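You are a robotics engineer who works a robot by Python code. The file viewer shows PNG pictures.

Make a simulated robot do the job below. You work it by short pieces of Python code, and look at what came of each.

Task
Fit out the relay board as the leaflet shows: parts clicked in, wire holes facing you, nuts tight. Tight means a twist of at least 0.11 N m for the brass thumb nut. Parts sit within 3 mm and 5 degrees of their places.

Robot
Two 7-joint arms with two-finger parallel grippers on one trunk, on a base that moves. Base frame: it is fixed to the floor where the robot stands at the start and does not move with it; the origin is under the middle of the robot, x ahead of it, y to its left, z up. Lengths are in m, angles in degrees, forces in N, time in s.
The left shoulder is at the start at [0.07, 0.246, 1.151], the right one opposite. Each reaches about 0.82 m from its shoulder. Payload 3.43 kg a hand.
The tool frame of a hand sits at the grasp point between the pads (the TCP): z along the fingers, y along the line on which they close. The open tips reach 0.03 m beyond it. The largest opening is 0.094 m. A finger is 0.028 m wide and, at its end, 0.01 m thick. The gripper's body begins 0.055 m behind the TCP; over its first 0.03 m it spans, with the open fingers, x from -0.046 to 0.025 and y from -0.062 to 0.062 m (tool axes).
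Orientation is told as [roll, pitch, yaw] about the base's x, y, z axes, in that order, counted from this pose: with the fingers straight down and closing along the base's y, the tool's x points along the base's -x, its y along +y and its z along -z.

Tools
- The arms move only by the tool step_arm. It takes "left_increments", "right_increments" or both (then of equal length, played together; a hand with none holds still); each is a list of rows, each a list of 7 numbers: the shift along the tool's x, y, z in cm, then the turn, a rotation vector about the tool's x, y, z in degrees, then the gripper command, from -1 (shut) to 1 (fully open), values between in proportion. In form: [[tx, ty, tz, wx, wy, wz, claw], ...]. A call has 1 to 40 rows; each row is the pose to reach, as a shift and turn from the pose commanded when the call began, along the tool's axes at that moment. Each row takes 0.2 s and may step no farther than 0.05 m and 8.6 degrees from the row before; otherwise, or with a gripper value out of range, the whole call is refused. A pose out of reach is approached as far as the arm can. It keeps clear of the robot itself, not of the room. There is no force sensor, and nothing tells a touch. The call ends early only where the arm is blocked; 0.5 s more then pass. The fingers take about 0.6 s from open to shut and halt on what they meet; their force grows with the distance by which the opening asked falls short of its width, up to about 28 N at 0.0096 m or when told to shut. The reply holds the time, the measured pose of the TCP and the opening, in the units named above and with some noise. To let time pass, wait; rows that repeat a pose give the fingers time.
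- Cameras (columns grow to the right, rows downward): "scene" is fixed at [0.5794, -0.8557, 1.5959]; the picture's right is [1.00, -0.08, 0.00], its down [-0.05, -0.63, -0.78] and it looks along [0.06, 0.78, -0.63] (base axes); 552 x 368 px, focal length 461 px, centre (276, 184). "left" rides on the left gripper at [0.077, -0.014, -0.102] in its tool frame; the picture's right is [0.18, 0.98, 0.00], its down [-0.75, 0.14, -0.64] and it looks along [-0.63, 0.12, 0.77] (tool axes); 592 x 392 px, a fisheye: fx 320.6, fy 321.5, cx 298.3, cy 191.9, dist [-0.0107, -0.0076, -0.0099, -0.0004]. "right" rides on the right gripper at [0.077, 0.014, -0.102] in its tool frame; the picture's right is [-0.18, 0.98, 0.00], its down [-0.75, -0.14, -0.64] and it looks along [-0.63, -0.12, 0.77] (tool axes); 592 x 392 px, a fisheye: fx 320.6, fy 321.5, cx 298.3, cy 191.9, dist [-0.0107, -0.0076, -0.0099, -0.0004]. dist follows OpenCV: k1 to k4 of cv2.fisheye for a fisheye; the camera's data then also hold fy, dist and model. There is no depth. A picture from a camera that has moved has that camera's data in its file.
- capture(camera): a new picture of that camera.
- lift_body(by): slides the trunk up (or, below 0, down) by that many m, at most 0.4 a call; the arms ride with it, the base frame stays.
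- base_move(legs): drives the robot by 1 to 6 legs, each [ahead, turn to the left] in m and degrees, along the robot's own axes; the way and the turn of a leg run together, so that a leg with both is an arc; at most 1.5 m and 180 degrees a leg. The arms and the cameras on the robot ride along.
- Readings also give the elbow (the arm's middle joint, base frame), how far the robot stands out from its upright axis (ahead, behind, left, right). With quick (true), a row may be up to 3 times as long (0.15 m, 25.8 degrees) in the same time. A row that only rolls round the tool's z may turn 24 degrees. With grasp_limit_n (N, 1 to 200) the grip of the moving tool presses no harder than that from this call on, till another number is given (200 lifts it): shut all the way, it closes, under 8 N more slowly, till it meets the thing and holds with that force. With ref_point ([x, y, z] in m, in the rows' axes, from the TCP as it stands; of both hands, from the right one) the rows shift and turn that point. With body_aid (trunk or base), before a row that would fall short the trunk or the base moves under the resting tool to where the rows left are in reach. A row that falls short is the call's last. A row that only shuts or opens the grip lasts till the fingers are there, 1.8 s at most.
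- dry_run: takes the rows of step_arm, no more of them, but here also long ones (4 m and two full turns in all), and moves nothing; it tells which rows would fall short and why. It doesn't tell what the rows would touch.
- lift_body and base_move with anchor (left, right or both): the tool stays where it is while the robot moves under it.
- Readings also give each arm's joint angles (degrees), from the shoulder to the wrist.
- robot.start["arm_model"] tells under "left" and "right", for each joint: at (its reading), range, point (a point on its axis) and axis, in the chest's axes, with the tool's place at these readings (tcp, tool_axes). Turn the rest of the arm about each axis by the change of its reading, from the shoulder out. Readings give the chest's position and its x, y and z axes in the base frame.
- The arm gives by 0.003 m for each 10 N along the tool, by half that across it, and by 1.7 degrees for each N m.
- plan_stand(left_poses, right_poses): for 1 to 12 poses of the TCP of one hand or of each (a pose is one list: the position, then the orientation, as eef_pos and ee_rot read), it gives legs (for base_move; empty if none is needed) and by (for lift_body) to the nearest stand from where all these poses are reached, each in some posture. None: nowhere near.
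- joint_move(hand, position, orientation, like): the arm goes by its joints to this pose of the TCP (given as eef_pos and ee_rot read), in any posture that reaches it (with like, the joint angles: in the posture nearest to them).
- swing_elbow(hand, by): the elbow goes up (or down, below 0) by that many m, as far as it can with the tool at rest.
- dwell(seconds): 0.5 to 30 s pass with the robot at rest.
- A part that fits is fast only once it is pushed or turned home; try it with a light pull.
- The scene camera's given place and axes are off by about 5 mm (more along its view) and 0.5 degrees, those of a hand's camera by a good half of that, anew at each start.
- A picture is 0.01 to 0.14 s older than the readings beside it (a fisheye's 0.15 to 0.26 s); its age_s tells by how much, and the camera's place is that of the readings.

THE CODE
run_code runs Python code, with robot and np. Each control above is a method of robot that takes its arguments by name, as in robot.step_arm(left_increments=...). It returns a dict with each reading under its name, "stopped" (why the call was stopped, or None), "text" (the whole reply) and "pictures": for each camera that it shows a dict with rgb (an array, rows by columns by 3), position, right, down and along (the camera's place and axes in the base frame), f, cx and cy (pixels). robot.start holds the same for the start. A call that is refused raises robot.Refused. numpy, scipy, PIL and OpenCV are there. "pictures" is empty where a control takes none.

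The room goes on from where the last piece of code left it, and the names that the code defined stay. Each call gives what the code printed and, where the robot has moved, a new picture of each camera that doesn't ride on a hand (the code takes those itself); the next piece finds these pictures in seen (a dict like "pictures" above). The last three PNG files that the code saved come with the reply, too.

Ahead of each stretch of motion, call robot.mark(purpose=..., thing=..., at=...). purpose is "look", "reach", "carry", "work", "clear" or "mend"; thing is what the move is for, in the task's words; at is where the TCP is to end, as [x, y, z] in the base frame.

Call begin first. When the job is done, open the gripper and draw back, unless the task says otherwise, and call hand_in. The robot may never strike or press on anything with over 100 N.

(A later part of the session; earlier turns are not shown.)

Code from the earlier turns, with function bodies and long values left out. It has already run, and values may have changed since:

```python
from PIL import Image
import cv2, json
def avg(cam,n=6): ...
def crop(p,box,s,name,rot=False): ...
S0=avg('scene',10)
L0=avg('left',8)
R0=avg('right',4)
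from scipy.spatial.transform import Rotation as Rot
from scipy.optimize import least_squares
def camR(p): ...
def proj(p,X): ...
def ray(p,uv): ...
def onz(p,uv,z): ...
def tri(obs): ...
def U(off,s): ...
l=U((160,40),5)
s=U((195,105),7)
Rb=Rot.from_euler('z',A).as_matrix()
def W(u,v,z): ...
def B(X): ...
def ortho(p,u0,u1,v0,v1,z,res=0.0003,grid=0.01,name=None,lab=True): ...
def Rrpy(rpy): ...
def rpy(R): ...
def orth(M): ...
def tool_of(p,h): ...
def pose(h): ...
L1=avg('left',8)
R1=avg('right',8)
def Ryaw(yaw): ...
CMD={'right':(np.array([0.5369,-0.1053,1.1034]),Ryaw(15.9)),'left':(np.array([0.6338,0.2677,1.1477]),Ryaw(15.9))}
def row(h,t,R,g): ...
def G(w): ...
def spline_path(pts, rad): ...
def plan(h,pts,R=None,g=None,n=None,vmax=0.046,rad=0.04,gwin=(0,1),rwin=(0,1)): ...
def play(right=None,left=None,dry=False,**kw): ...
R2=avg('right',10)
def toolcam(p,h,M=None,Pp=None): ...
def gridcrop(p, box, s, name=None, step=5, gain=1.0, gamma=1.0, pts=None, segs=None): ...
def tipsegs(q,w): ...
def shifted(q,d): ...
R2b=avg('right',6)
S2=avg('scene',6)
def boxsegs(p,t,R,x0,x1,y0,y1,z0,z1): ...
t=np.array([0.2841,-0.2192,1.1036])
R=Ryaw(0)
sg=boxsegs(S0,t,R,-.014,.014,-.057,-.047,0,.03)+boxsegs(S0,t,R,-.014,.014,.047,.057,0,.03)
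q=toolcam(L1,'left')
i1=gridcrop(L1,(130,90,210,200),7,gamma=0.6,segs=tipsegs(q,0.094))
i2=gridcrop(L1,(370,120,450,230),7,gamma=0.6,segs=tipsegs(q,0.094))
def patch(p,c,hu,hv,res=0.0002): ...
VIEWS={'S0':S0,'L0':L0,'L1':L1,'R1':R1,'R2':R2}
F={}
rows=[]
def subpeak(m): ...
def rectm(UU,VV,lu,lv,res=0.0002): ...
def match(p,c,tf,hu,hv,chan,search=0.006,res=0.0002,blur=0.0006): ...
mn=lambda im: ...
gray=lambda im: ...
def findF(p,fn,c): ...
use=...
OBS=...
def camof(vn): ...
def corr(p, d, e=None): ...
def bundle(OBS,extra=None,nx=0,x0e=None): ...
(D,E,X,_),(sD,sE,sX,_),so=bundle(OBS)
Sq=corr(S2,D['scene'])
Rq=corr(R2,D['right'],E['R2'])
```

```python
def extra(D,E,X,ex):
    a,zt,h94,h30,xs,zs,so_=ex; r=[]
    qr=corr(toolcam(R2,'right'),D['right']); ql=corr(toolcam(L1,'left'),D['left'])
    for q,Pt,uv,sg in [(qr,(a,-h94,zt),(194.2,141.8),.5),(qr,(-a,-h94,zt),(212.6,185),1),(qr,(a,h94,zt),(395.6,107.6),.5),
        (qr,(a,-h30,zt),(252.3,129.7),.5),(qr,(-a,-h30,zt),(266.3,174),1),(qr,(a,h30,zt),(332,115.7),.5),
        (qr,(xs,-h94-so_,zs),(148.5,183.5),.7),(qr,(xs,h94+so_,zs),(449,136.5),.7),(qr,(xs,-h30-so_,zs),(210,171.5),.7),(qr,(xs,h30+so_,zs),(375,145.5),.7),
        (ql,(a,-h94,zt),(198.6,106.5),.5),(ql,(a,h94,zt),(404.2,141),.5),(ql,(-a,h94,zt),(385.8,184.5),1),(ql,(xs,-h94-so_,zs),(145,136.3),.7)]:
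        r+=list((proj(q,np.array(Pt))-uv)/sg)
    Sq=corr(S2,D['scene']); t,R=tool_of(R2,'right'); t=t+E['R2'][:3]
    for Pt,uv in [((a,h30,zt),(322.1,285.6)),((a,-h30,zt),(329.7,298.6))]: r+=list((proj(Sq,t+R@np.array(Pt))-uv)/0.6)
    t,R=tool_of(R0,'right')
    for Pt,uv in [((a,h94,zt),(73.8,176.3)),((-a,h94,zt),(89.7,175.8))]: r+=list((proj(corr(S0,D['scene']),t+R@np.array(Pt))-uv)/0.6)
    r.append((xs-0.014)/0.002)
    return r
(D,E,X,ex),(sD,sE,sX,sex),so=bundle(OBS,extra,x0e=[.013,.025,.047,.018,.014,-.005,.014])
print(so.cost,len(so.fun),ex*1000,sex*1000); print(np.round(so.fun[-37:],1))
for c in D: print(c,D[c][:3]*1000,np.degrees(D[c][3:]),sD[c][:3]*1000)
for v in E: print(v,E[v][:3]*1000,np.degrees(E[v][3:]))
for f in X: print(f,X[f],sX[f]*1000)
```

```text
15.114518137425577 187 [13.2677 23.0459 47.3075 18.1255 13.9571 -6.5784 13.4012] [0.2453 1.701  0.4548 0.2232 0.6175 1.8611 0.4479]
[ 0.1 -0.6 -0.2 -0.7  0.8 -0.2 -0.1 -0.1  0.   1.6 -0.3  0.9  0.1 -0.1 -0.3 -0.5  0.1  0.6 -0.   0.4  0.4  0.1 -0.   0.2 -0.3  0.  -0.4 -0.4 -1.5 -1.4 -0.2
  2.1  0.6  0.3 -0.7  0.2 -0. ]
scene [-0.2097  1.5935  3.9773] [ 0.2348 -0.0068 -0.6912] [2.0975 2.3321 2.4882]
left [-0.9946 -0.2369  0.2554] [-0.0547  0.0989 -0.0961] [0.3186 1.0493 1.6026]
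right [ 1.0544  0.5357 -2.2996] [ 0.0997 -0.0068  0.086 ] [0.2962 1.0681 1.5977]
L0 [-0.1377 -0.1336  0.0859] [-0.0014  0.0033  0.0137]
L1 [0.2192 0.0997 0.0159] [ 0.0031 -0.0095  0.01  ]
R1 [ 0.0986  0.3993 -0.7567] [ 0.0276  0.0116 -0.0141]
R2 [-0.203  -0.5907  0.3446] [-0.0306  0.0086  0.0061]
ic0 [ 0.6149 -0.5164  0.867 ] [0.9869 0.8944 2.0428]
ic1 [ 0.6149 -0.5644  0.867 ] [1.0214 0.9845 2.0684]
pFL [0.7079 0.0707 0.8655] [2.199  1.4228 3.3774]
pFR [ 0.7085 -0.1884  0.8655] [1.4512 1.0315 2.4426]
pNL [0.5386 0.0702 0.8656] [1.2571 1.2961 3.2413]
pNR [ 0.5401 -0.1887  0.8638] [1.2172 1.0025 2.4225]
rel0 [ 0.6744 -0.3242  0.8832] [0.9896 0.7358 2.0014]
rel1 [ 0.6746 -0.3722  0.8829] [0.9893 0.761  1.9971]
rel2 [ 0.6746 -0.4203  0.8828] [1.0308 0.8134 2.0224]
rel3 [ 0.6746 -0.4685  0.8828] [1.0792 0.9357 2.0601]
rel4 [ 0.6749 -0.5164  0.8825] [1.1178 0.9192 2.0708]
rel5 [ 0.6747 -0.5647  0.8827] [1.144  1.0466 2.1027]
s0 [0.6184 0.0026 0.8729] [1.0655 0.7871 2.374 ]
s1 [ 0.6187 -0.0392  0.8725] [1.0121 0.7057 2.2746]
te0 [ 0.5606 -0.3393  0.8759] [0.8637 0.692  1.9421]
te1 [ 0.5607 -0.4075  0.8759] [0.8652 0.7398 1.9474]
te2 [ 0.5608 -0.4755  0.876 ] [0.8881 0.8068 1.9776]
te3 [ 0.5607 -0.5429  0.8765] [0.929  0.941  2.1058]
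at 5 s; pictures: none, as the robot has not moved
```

```python
CAL={c:D[c].copy() for c in D}; TIPZ=ex[1]
def cal(p,h='right'):
    q=corr(p,CAL[h]); q['raw']=p; return q
def shot(h='right',n=8):
    p=avg(h,n); q=cal(p,h)
    if h!='scene':
        t,R=tool_of(p,h); q['t']=t;q['R']=R; q['cmd']=(CMD[h][0].copy(),CMD[h][1].copy())
        print('cam tcp - cmd mm',np.round((B(t)-B(CMD[h][0]))*1000,1),np.round(rpy(R),2))
    return q
def view(p,box,s,name=None,gamma=0.7,segs=None,pts=None):
    # upright enlargement of a hand picture
    x0,y0,x1,y1=box
    xs=x1-np.arange(int((x1-x0)*s))/s; ys=y1-np.arange(int((y1-y0)*s))/s
    X_,Y_=np.meshgrid(xs,ys); im=cv2.remap(p['rgb'],X_.astype(np.float32),Y_.astype(np.float32),cv2.INTER_CUBIC)
    im=np.clip(255*((im/255.)**gamma),0,255).astype(np.uint8)
    for g in range(int(np.ceil(x0/10))*10,int(x1),10):
        x=int((x1-g)*s); cv2.line(im,(x,0),(x,8),(255,0,0),1); cv2.putText(im,str(g),(x-12,20),0,0.35,(255,0,0),1)
    for g in range(int(np.ceil(y0/10))*10,int(y1),10):
        y=int((y1-g)*s); cv2.line(im,(0,y),(8,y),(255,0,0),1); cv2.putText(im,str(g),(10,y+4),0,0.35,(255,0,0),1)
    for q in (pts if pts is not None else []): cv2.drawMarker(im,(int(round((x1-q[0])*s)),int(round((y1-q[1])*s))),(255,0,255),cv2.MARKER_CROSS,9,1)
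    for sg in (segs or []): cv2.polylines(im,[np.round(([x1,y1]-np.asarray(sg))*s*16).astype(np.int32)],False,(255,0,255),1,cv2.LINE_AA,4)
    if name: Image.fromarray(im).save(name)
    return im
def bsegs(p,c,lu,lv,h):  # box in board axes, c = centre of top face
    return boxsegs(p,Rb@np.asarray(c),Rb,-lu/2,lu/2,-lv/2,lv/2,-h,0)
robot.mark(purpose='reach',thing='first black chip on the tray',at=W(0.6147,-0.5164,0.8865).tolist())
r=play(plan('right',[W(0.6151,-0.5173,0.912),W(0.6151,-0.5173,0.8871)],g=G(0.022),n=4,rad=0.015))
R3=shot()
view(R3,(215,85,375,205),6.5,'a.png')
view(R3,(215,85,375,205),6.5,'b.png',segs=bsegs(R3,(0.6147,-0.5164,0.867),0.025,0.013,0.008))
print(findF(R3,'ic0',np.array([0.6149,-0.5164,0.867])),findF(R3,'ic1',np.array([0.6149,-0.5644,0.867])))
```

```text
right t 6.6 cmd [ 0.6151 -0.5173  0.8871] read-cmd mm [ 1.   0.3 -1. ] rot [0.0, 0.0, 16.0] w 0.0217
cam tcp - cmd mm [ 0.7  1.3 -1.4] [-0.    0.18 16.09]
(array([ 0.6143, -0.5161,  0.867 ]), np.float32(0.89416456)) (array([ 0.6148, -0.5643,  0.867 ]), np.float32(0.97075635))
at 7 s; pictures: scene, a.png, b.png
```

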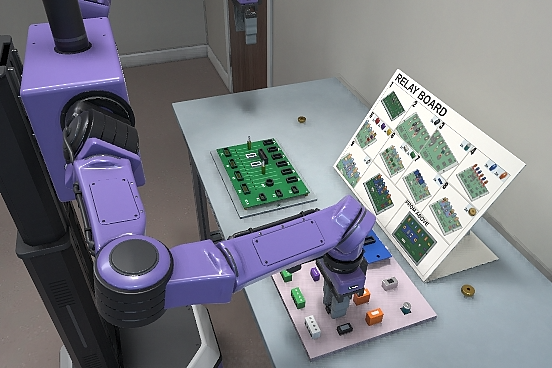

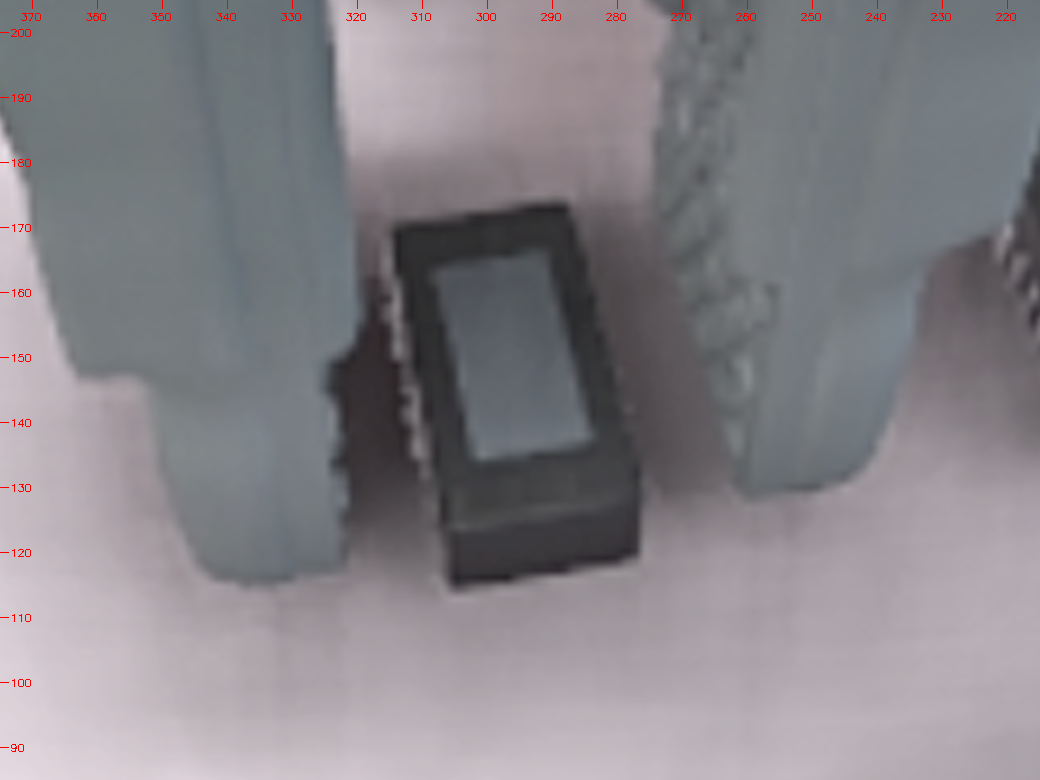

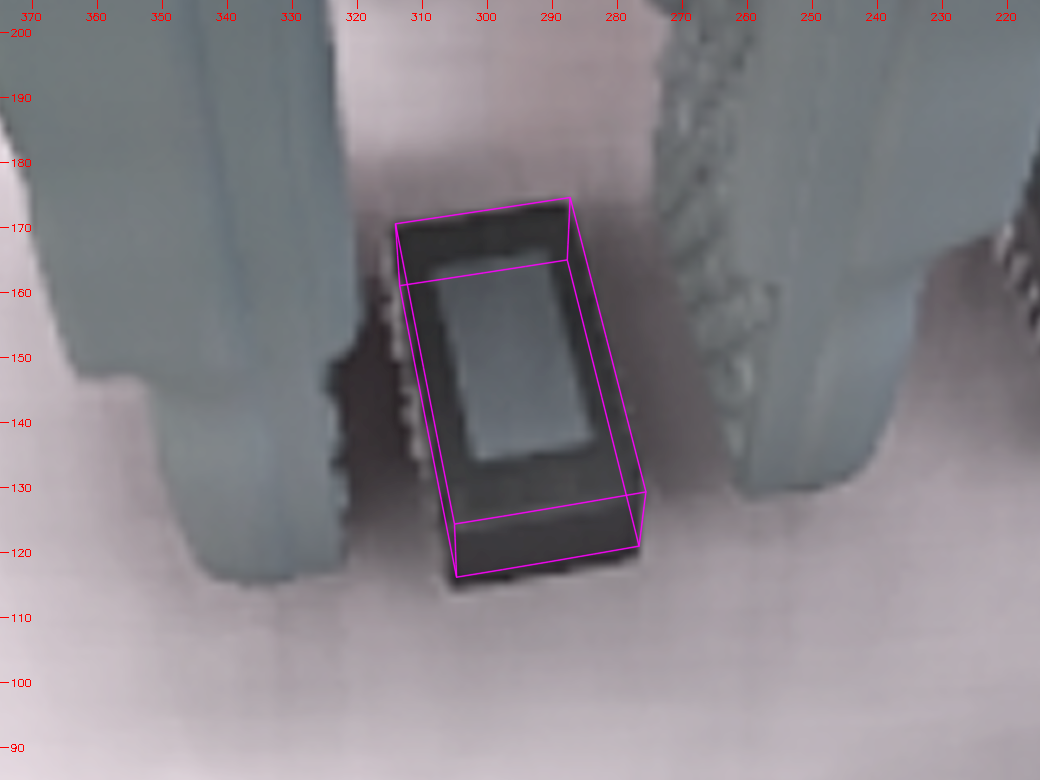

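```python
def grip(h,g,n=1,**kw):
    t,R=CMD[h]; return play(**{h:[(t,R,g)]*n},**kw)
r=grip('right',-1)
R4=shot(); view(R4,(215,85,375,205),6.5,'a.png')
if 0.005<r['right_gripper_width']<0.016:
    robot.mark(purpose='carry',thing='first black chip to its socket',at=W(0.6185,0.0026,0.9).tolist())
    r=play(plan('right',[W(0.6151,-0.5173,0.965),W(0.6185,0.002,0.975),W(0.6185,0.002,0.925)],rad=0.05))
    R5=shot(n=12); view(R5,(0,0,592,392),2,'b.png',gamma=1); view(R5,(215,65,375,205),6.5,'c.png')
```

```text
right t 7.2 cmd [ 0.6151 -0.5173  0.8871] read-cmd mm [ 1.   0.1 -1.2] rot [0.0, 0.0, 16.0] w 0.0129
cam tcp - cmd mm [ 0.7  1.2 -1.6] [ 0.01  0.18 16.09]
right t 11.0 cmd [0.6185 0.002  0.925 ] read-cmd mm [-0.2  0.9  0.1] rot [0.0, 0.1, 16.1] w 0.0129
cam tcp - cmd mm [0.1 1.7 0.3] [-0.05  0.13 16.09]
at 11 s; pictures: scene, a.png, b.png, c.png
```

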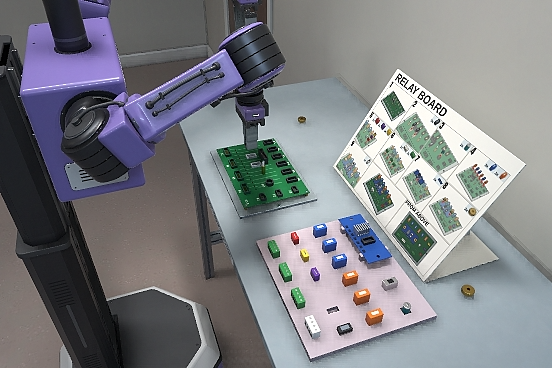

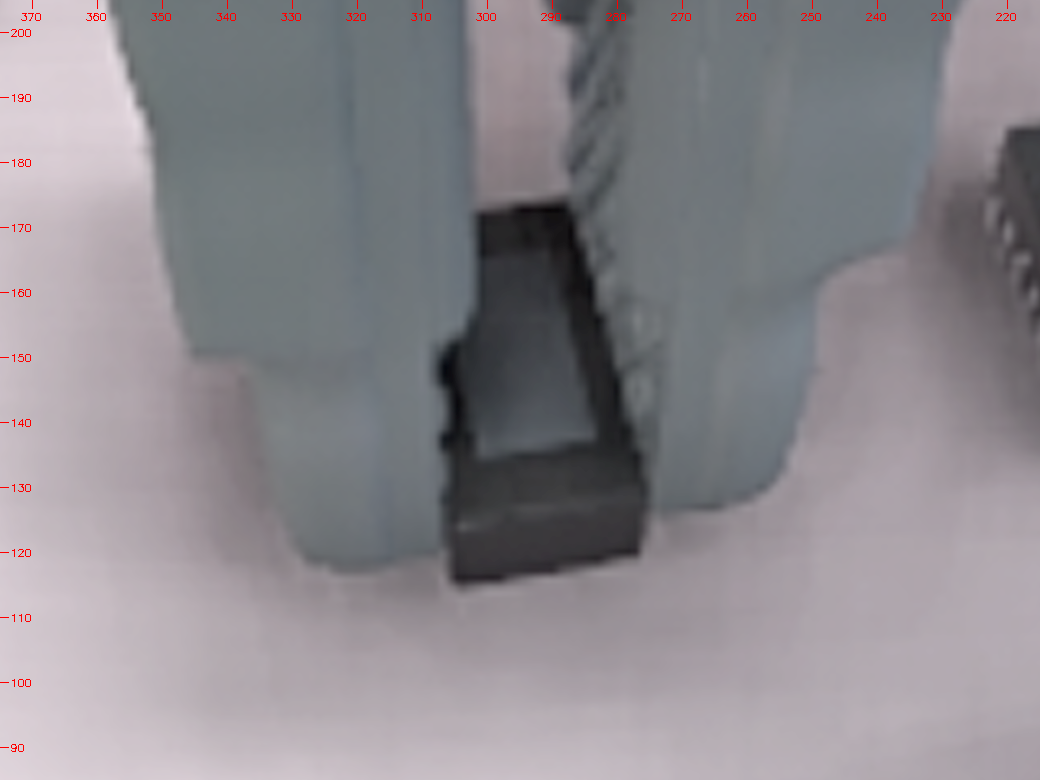

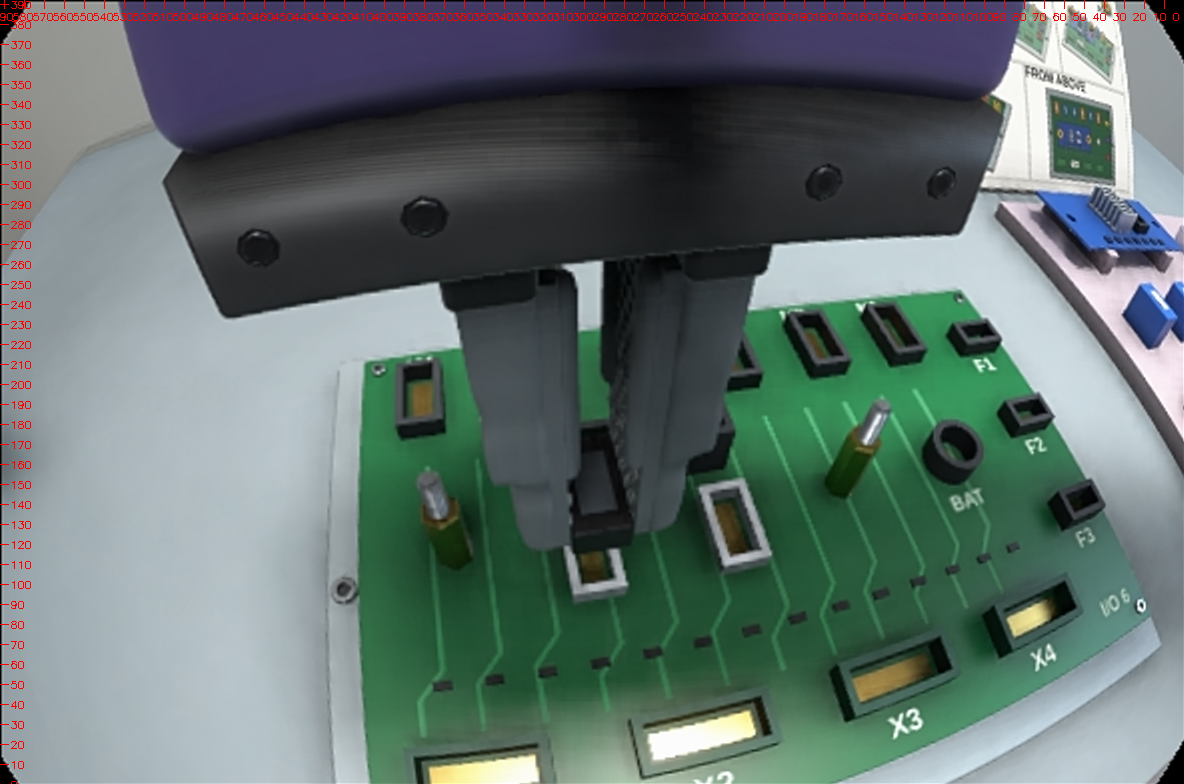

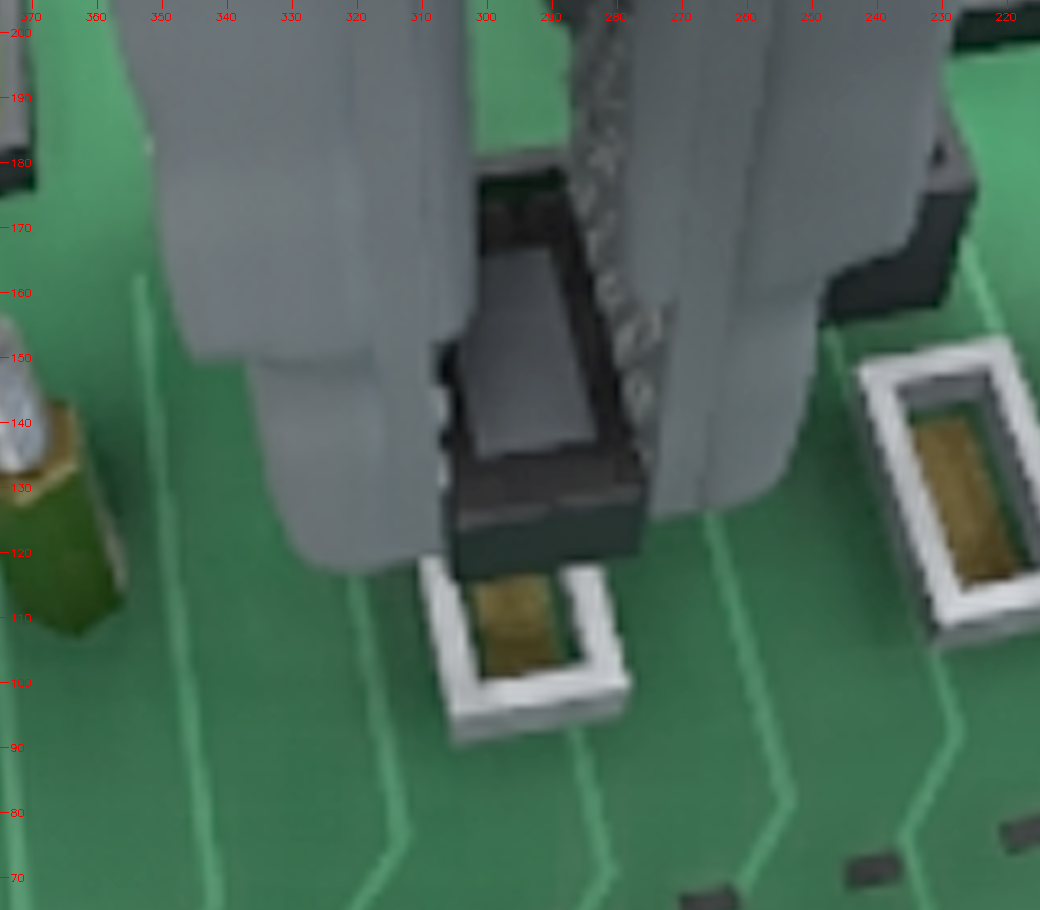

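```python
ortho(R5,0.535,0.72,-0.2,0.08,0.8715,res=0.0002,name='a.png')
ortho(cal(L0,'left'),0.535,0.72,-0.2,0.08,0.8715,res=0.0002,name='b.png')
ortho(cal(R1),0.535,0.72,-0.2,0.08,0.8715,res=0.0002,name='c.png')
```

```text
at 11 s; pictures: a.png, b.png, c.png
```

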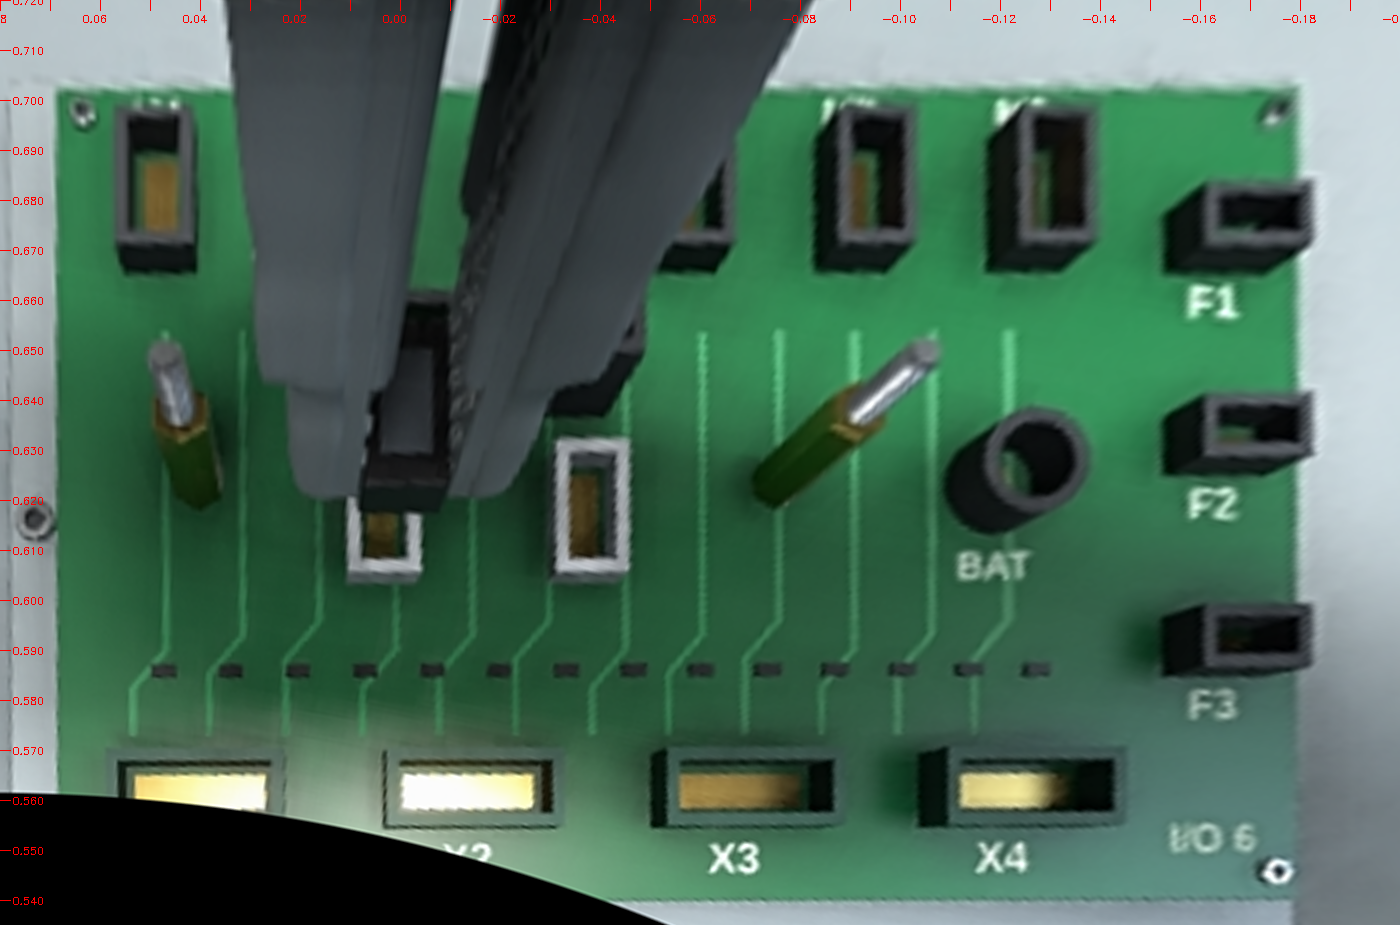

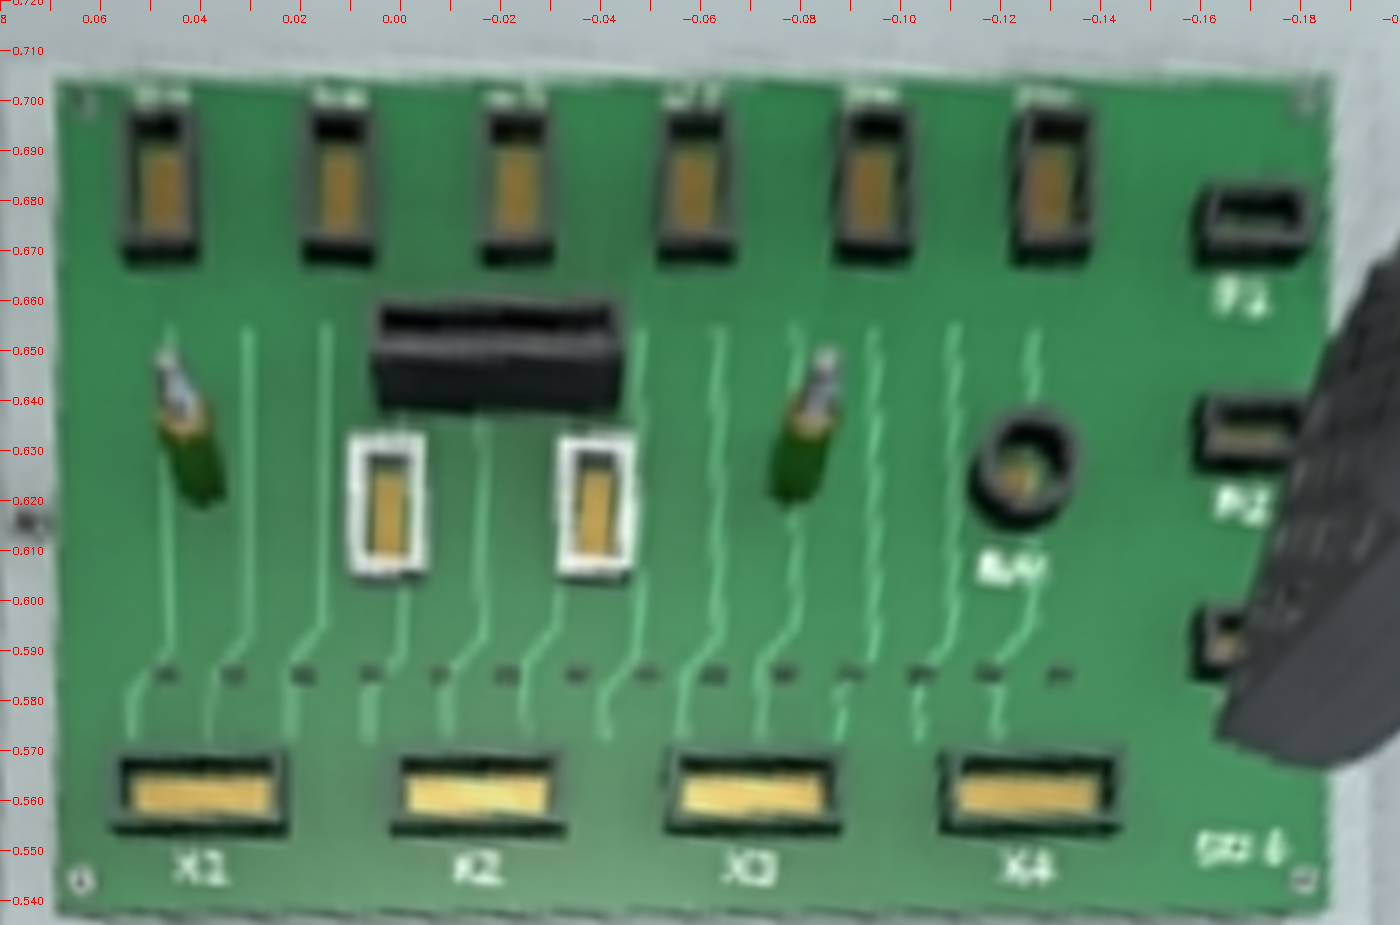

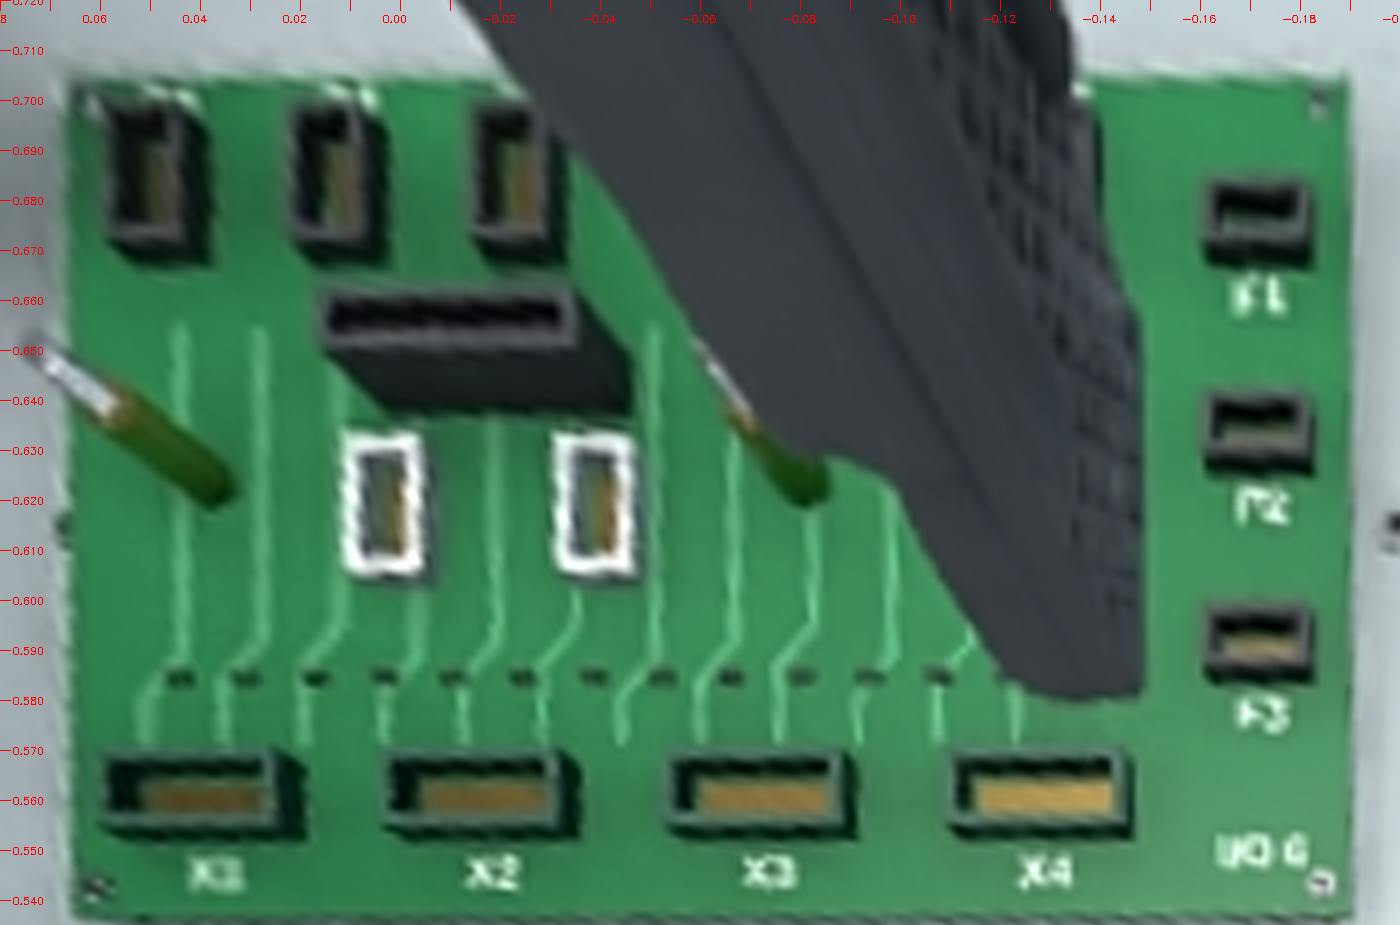

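```python
import time
def hitbox(o,d,lo,hi):
    inv=1/np.where(np.abs(d)<1e-12,1e-12,d); t1=(lo-o)*inv; t2=(hi-o)*inv
    tn=np.minimum(t1,t2); tf=np.maximum(t1,t2); ax=tn.argmax(-1); t0=tn.max(-1); tx=tf.min(-1)
    return np.where((t0<tx)&(t0>0),t0,np.inf),ax,tx,tf.argmin(-1)
def sock_ids(o,d,c,lu,lv,w,h,yaw=0):
    # c = centre of the rim's top
    Rz=Rot.from_euler('z',yaw).as_matrix(); o=(o-c)@Rz; d=d@Rz
    t,ax,_,_=hitbox(o,d,np.array([-lu/2,-lv/2,-h]),np.array([lu/2,lv/2,0])); hit=np.isfinite(t)
    ids=np.where(hit,1+ax,0); Pp=o+d*np.where(hit,t,0)[...,None]
    inn=hit&(ax==2)&(abs(Pp[...,0])<lu/2-w)&(abs(Pp[...,1])<lv/2-w)
    _,_,tx,ax2=hitbox(o,d,np.array([-lu/2+w,-lv/2+w,-h]),np.array([lu/2-w,lv/2-w,0]))
    Q=o+d*tx[...,None]; gold=(ax2==2)&(abs(Q[...,0])<lu/2-w-0.0015)&(abs(Q[...,1])<lv/2-w-0.0015)
    return np.where(inn,np.where(gold,7,4+ax2),ids)
class ROI:
    def __init__(s,p,pts,pad=4,ss=4,mask=None,frame=None):
        uv=proj(p,pts); x0,y0=np.floor(uv.min(0)-pad).astype(int); x1,y1=np.ceil(uv.max(0)+pad).astype(int)
        x0,y0=max(x0,0),max(y0,0); x1,y1=min(x1,p['rgb'].shape[1]-1),min(y1,p['rgb'].shape[0]-1)
        s.box=(x0,y0,x1+1,y1+1); s.ss=ss; s.h,s.w=y1-y0+1,x1-x0+1
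        X_,Y_=np.meshgrid(x0-.5+(np.arange(s.w*ss)+.5)/ss,y0-.5+(np.arange(s.h*ss)+.5)/ss)
        rg=np.random.default_rng(0); X_=X_+(rg.random(X_.shape)-.5)/ss; Y_=Y_+(rg.random(X_.shape)-.5)/ss
        Fr=Rb if frame is None else frame
        s.d=(ray(p,np.stack([X_,Y_],-1))@Fr).astype(np.float32); s.o=p['position']@Fr
        s.im=p['rgb'][y0:y1+1,x0:x1+1].astype(np.float32)
        hull=cv2.convexHull(np.round(uv-[x0,y0]).astype(np.int32)); m=np.zeros((s.h,s.w),np.uint8); cv2.fillConvexPoly(m,hull,1)
        m=cv2.dilate(m,cv2.getStructuringElement(cv2.MORPH_ELLIPSE,(2*pad+1,2*pad+1)))>0
        s.m=m if mask is None else m&mask[y0:y1+1,x0:x1+1]
        yy,xx=np.mgrid[:s.h,:s.w]; s.xx=(xx/s.w-.5)[s.m]; s.yy=(yy/s.h-.5)[s.m]
    def res(s,ids,n,blur=0.7,img=False):
        cols=[]
        for k in range(n):
            a=(ids==k).astype(np.float32).reshape(s.h,s.ss,s.w,s.ss).mean((1,3)); a=cv2.GaussianBlur(a,(0,0),blur,borderType=cv2.BORDER_REPLICATE)[s.m]
            cols+=[a,a*s.xx,a*s.yy]
        A_=np.array(cols,dtype=np.float64).T; y=s.im[s.m]; reg=np.tile([1e-3,0.3,0.3],n)
        co=np.linalg.solve(A_.T@A_+np.diag(reg),A_.T@y); f=A_@co
        if img:
            o=np.zeros_like(s.im); o[s.m]=f; return np.hstack([s.im,o]).clip(0,255).astype(np.uint8)
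        return (f-y).ravel()
def gn(f,x0,step,prior=None,it=8,scale=12.):
    x=np.array(x0,float); step=np.broadcast_to(step,x.shape).astype(float)
    for i in range(it):
        r=f(x); w=1/np.sqrt(1+(r/scale)**2)
        J=np.array([(f(x+np.eye(len(x))[j]*step)-f(x-np.eye(len(x))[j]*step))/2 for j in range(len(x))]).T
        H_=(J*w[:,None]).T@J/scale**2; g=(J*w[:,None]).T@r/scale**2
        pr=np.zeros(len(x)) if prior is None else (step/np.asarray(prior))**2
        dx=-np.linalg.solve(H_+np.diag(pr+1e-4),g+pr*(x-x0)/step); dx=np.clip(dx,-4,4); x+=dx*step
        if np.abs(dx).max()<0.05: break
    return x,float(np.sqrt(np.mean(f(x)**2)))
def corners(c,lu,lv,h): return np.array([[c[0]+a*lu/2,c[1]+b*lv/2,c[2]-k*h] for a in(-1,1) for b in(-1,1) for k in(0,1)])
def fit_sock(p,c,dims,free=False,mask=None,blur=0.7):
    ro=ROI(p,corners(c,dims[0],dims[1],dims[3])@Rb.T,mask=mask)
    def ids(x):
        dm=x[2:] if free else dims
        return sock_ids(ro.o,ro.d,np.array([x[0],x[1],c[2]]),*dm)
    x,e=gn(lambda x:ro.res(ids(x),8,blur),list(c[:2])+(list(dims) if free else []),0.00015)
    return x,e,ro.res(ids(x),8,blur,img=True)
def sheet(ims,name,s=4,wmax=1400):
    ims=[cv2.resize(i[::-1,::-1],None,fx=s,fy=s,interpolation=cv2.INTER_CUBIC) for i in ims]; x=y=hh=0; pos=[]
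    for i in ims:
        if x+i.shape[1]>wmax: x=0;y+=hh+4;hh=0
        pos.append((x,y)); x+=i.shape[1]+4; hh=max(hh,i.shape[0])
    o=np.full((y+hh,wmax,3),255,np.uint8)
    for i,(x,y) in zip(ims,pos): o[y:y+i.shape[0],x:x+i.shape[1]]=i[:,:wmax-x]
    Image.fromarray(o).save(name)
ZS=0.8715
SK={'s1':((0.619,-0.0385,ZS),(0.027,0.015,0.0028,0.006)),
 'K1':((0.6852,0.049,ZS),(0.028,0.0155,0.003,0.007)),'K5':((0.6852,-0.095,ZS),(0.028,0.0155,0.003,0.007)),'K6':((0.6852,-0.131,ZS),(0.028,0.0155,0.003,0.007)),
 'F1':((0.6775,-0.1715,ZS),(0.013,0.021,0.003,0.008)),'F2':((0.635,-0.1715,ZS),(0.013,0.021,0.003,0.008)),'F3':((0.593,-0.1715,ZS),(0.013,0.021,0.003,0.008)),
 'X2':((0.5627,-0.015,ZS),(0.016,0.036,0.003,0.007)),'X3':((0.5627,-0.071,ZS),(0.016,0.036,0.003,0.007)),'X4':((0.5627,-0.127,ZS),(0.016,0.036,0.003,0.007))}
ims=[];t0=time.time()
for k,(c,dm) in SK.items():
    x,e,im=fit_sock(R5,c,dm,free=True); ims.append(im); print(k,np.round(x*1000,2),round(e,1))
print(time.time()-t0); sheet(ims,'a.png')
```

```text
s1 [619.12 -38.45  26.57  14.62   2.57   6.25] 9.7
K1 [685.38  49.39  27.98  15.78   2.72   7.72] 14.9
K5 [685.48 -95.43  27.45  15.64   2.51   7.92] 16.1
K6 [ 685.61 -131.72   27.46   15.5     2.43    8.19] 18.8
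F1 [ 677.66 -171.92   13.59   21.56    2.95    8.27] 24.7
F2 [ 635.33 -171.73   13.34   21.53    2.81    8.16] 23.4
F3 [ 593.2  -171.47   12.85   21.37    2.59    8.35] 15.1
X2 [562.79 -15.1   15.61  35.73   2.58   7.84] 10.0
X3 [562.9  -71.27  15.69  35.85   2.65   7.73] 8.2
X4 [ 563.17 -127.33   15.74   35.49    2.67    9.76] 14.2
24.57513689994812
at 11 s; pictures: a.png
```

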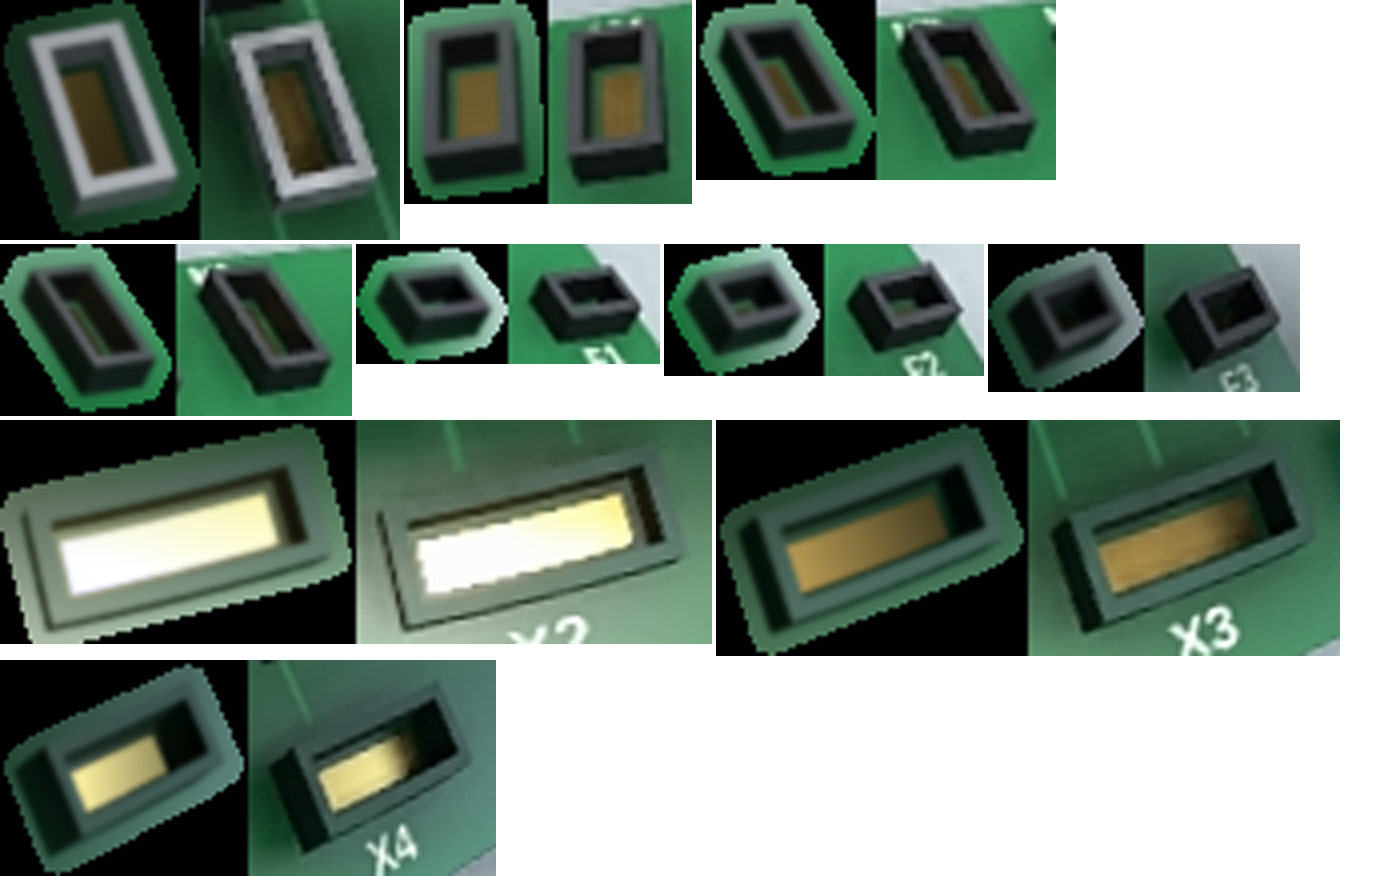

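```python
ZP=0.8642
SK={'s1':((0.6184,-0.0388,ZP+.006),(0.0266,0.0146,0.0025,0.006)),'s0':((0.6184,0.003,ZP+.006),(0.0266,0.0146,0.0025,0.006))}
for i in range(6): SK[f'K{i+1}']=((0.6848,0.049-0.036*i,ZP+.008),(0.0276,0.0156,0.0025,0.008))
for i in range(3): SK[f'F{i+1}']=((0.677-0.042*i,-0.171,ZP+.008),(0.0133,0.0214,0.0026,0.008))
for i in range(4): SK[f'X{i+1}']=((0.5628,0.041-0.056*i,ZP+.008),(0.0156,0.0356,0.0026,0.008))
def fmask(w,h='right',grow=2,held=None):
    q=cal(toolcam(R2 if h=='right' else L1,h),h); m=np.ones((392,592),np.uint8); hw=w/2
    def fill(x0,x1,y0,y1,z0,z1):
        uv=proj(q,np.array([[x,y,z] for x in(x0,x1) for y in(y0,y1) for z in(z0,z1)])); cv2.fillConvexPoly(m,cv2.convexHull(np.round(uv).astype(np.int32)),0)
    for sg in(1,-1):
        fill(-.0135,.0135,sg*hw,sg*(hw+.0105),-.008,.0235); fill(-.0145,.0145,sg*(hw-.0015),sg*(hw+.0155),-.055,-.005)
    if held is not None: fill(*held)
    yy,xx=np.mgrid[:392,:592]; m[yy>277-(xx-110)*0.105]=0
    return cv2.erode(m,np.ones((2*grow+1,2*grow+1),np.uint8))>0
m=fmask(0.0135,held=(-.0125,.0125,-.0065,.0065,.018,.027))
ims=[]
for k in ['s0','s1','K1','K5','K6','F1','F2','F3','X2','X3','X4']:
    x,e,im=fit_sock(R5,*SK[k],mask=m,blur=0.55); ims.append(im); print(k,np.round(x*1000,2),round(e,1))
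def box_ids(o,d,c,lu,lv,h,rv=(0,0,0),lab=None):
    Rz=Rot.from_rotvec(rv).as_matrix(); o=(o-c)@Rz; d=d@Rz
    t,ax,_,_=hitbox(o,d,np.array([-lu/2,-lv/2,-h]),np.array([lu/2,lv/2,0])); hit=np.isfinite(t); ids=np.where(hit,1+ax,0)
    if lab:
        Pp=o+d*np.where(hit,t,0)[...,None]; ids=np.where(hit&(ax==2)&(abs(Pp[...,0])<lab[0]/2)&(abs(Pp[...,1])<lab[1]/2),4,ids)
    return ids
def fit_box(p,c,dims,lab=None,mask=None,free=False,blur=0.55,pad=3):
    ro=ROI(p,corners(c,*dims)@Rb.T,mask=mask,pad=pad)
    def ids(x):
        if free: return box_ids(ro.o,ro.d,np.array([x[0],x[1],c[2]]),*x[2:5],lab=(tuple(x[5:7]) if lab else None))
        return box_ids(ro.o,ro.d,np.array([x[0],x[1],c[2]]),*dims,lab=lab)
    x,e=gn(lambda x:ro.res(ids(x),5,blur),list(c[:2])+((list(dims)+list(lab or [])) if free else []),0.00015)
    return x,e,ro.res(ids(x),5,blur,img=True)
x,e,im=fit_box(R3,(0.6146,-0.5162,0.867),(0.025,0.013,0.008),(0.016,0.0078),fmask(0.027),free=True); print('R3 ic',x*1000,e); ims.append(im)
sheet(ims,'a.png')
for fn in ['rel0','rel1','rel2','rel3','rel4','rel5','ic0','ic1','te0','te1','te2']:
    Y,sc=findF(R3,fn,X[fn]); print(fn,np.round((Y-X[fn])*1000,2),round(float(sc),2))
```

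```text
s0 [619.65   3.05] 10.2
s1 [619.75 -38.93] 9.9
K1 [684.74  49.21] 14.9
K5 [684.94 -94.98] 16.4
K6 [ 684.97 -131.06] 19.1
F1 [ 676.94 -171.01] 25.3
F2 [ 634.9  -170.85] 23.8
F3 [ 593.1  -170.64] 15.4
X2 [562.73 -14.97] 9.2
X3 [562.82 -70.88] 8.0
X4 [ 562.95 -126.73] 15.8
R3 ic [ 614.846  -516.1741   24.0432   13.8753   10.9406   16.3964    8.0897] 11.208952127089598
rel0 [ 0.62 -1.21  0.  ] 0.57
rel1 [-0.62  0.16  0.  ] 0.98
rel2 [-1.25  0.44  0.  ] 0.8
rel3 [-6.    0.42  0.  ] 0.59
rel4 [-6.    0.44  0.  ] 0.6
rel5 [ 5.42 -2.25  0.  ] 0.33
ic0 [-0.57  0.31  0.  ] 0.89
ic1 [-0.15  0.16  0.  ] 0.97
te0 [5. 5. 0.] 0.0
te1 [-0.36  0.69  0.  ] 0.92
te2 [-0.24  0.39  0.  ] 0.9
at 11 s; pictures: a.png
```

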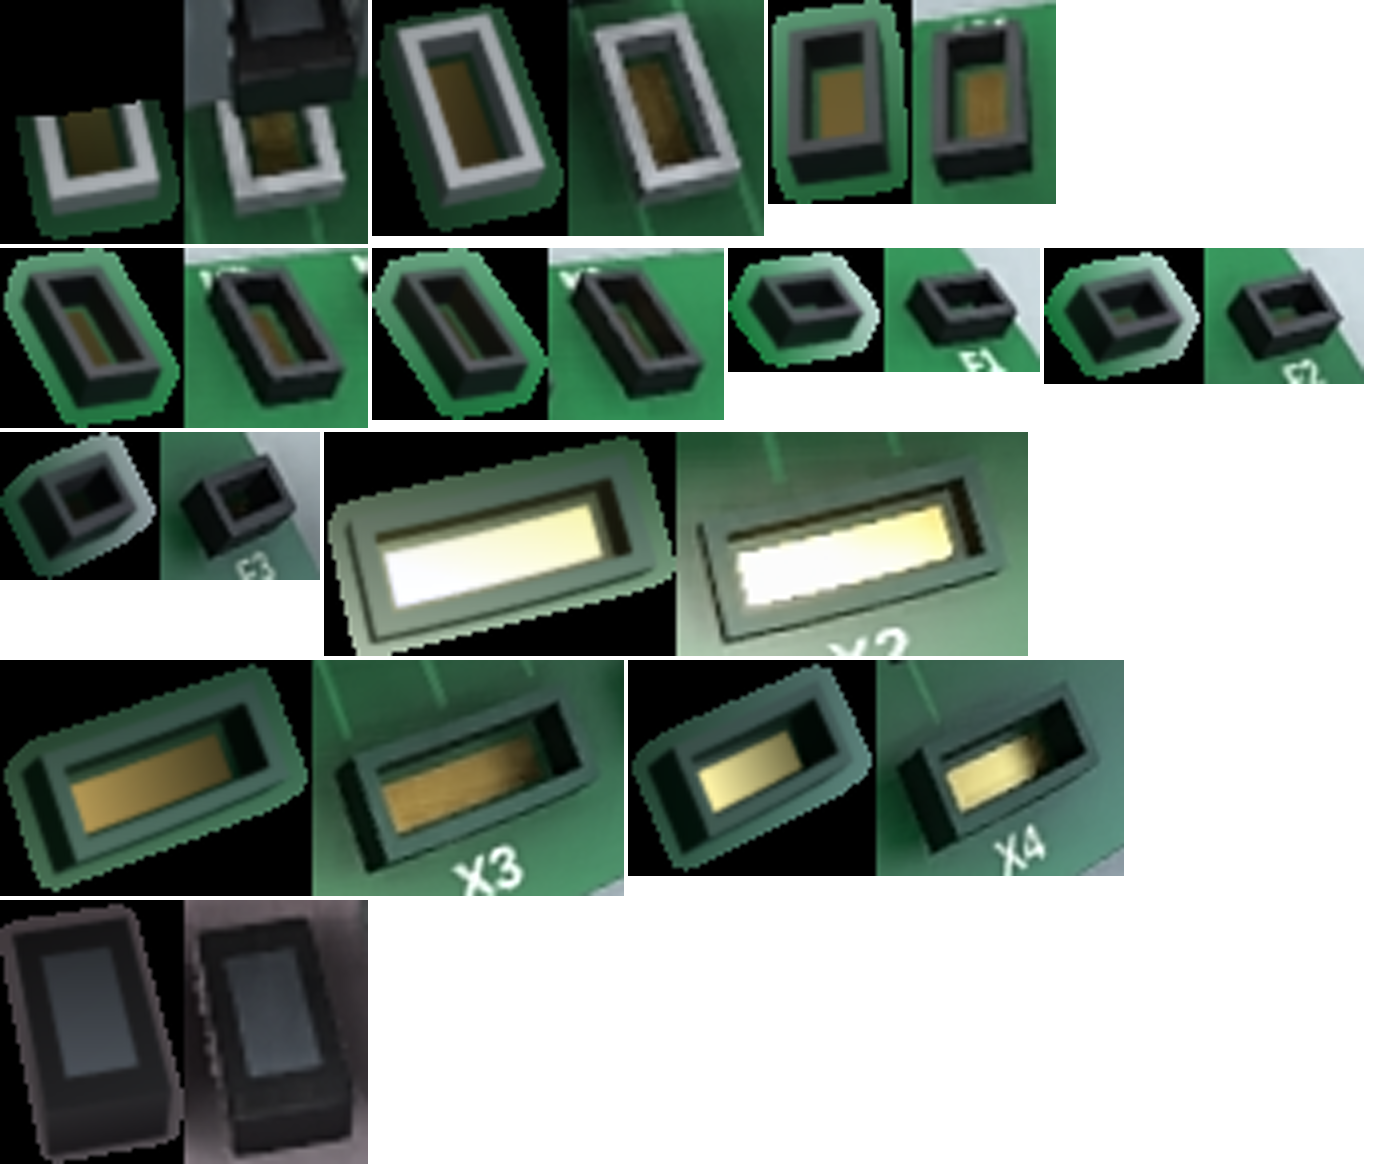

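```python
for k,(u,v) in dict(s0=(0.6197,0.00305),s1=(0.61975,-0.03893)).items(): SK[k]=((u,v,ZP+.006),SK[k][1])
for i in range(6): SK[f'K{i+1}']=((0.68475+0.00004*i,0.04915-0.03603*i,ZP+.008),SK[f'K{i+1}'][1])
for i in range(3): SK[f'F{i+1}']=((0.67695-0.04195*i,-0.171+0.00015*i,ZP+.008),SK[f'F{i+1}'][1])
for i in range(4): SK[f'X{i+1}']=((0.56265+0.0001*i,0.04105-0.05595*i,ZP+.008),SK[f'X{i+1}'][1])
ICD=(0.024,0.0135,0.010); ICL=(0.0164,0.0081)
for p_,c,mk in((R3,(0.6146,-0.5162,0.867),fmask(0.027)),(R4,(0.6146,-0.5162,0.867),fmask(0.0135,grow=0)),(R5,(0.6174,0.0035,0.9066),fmask(0.0135,grow=0))):
    x,e,im=fit_box(p_,c,ICD,ICL,mk,pad=1); print(x*1000,e,(x-B(p_['t'])[:2])*1000)
robot.mark(purpose='carry',thing='first black chip to its socket',at=W(0.6208,0.0016,0.8986).tolist())
r=play(plan('right',[W(0.6206,0.0016,0.9065)],n=3))
R6=shot(n=10)
m=fmask(0.0135,held=(-.0125,.0135,-.0068,.0068,.018,.029)); ims=[]
for k in ['s1','K1','K5','X2','X3']:
    x,e,im=fit_sock(R6,*SK[k],mask=m,blur=0.55); ims.append(im); print(k,np.round((x-SK[k][0][:2])*1000,2),round(e,1))
c=B(R6['t'])+[-0.0012,-0.0002,-0.0187]
x,e,im=fit_box(R6,c,ICD,ICL,fmask(0.0135,grow=0),pad=1); print('ic',x*1000,c[2],(x-SK['s0'][0][:2])*1000)
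view(R6,(215,85,375,205),6.5,'a.png')
```

```text
[ 614.7174 -516.1251] 6.915810581657065 [-1.057  -0.1044]
[ 614.4966 -516.4479] 7.387145859392616 [-1.3456 -0.3162]
[617.7398   3.2497] 9.546963048815876 [-0.8977 -0.4143]
right t 12.1 cmd [0.6206 0.0016 0.9065] read-cmd mm [ 2.3  0.3 -0.5] rot [0.0, 0.0, 16.0] w 0.0129
cam tcp - cmd mm [ 3.2  2.1 -1. ] [-0.05  0.17 16.05]
s1 [0.77 0.07] 9.3
K1 [ 0.22 -0.58] 16.6
K5 [0.3  0.56] 19.8
X2 [ 1.07 -0.28] 12.3
X3 [1.25 0.16] 9.9
ic [623.0556   3.2922] 0.8867860140780136 [3.3556 0.2422]
at 12 s; pictures: scene, a.png
```

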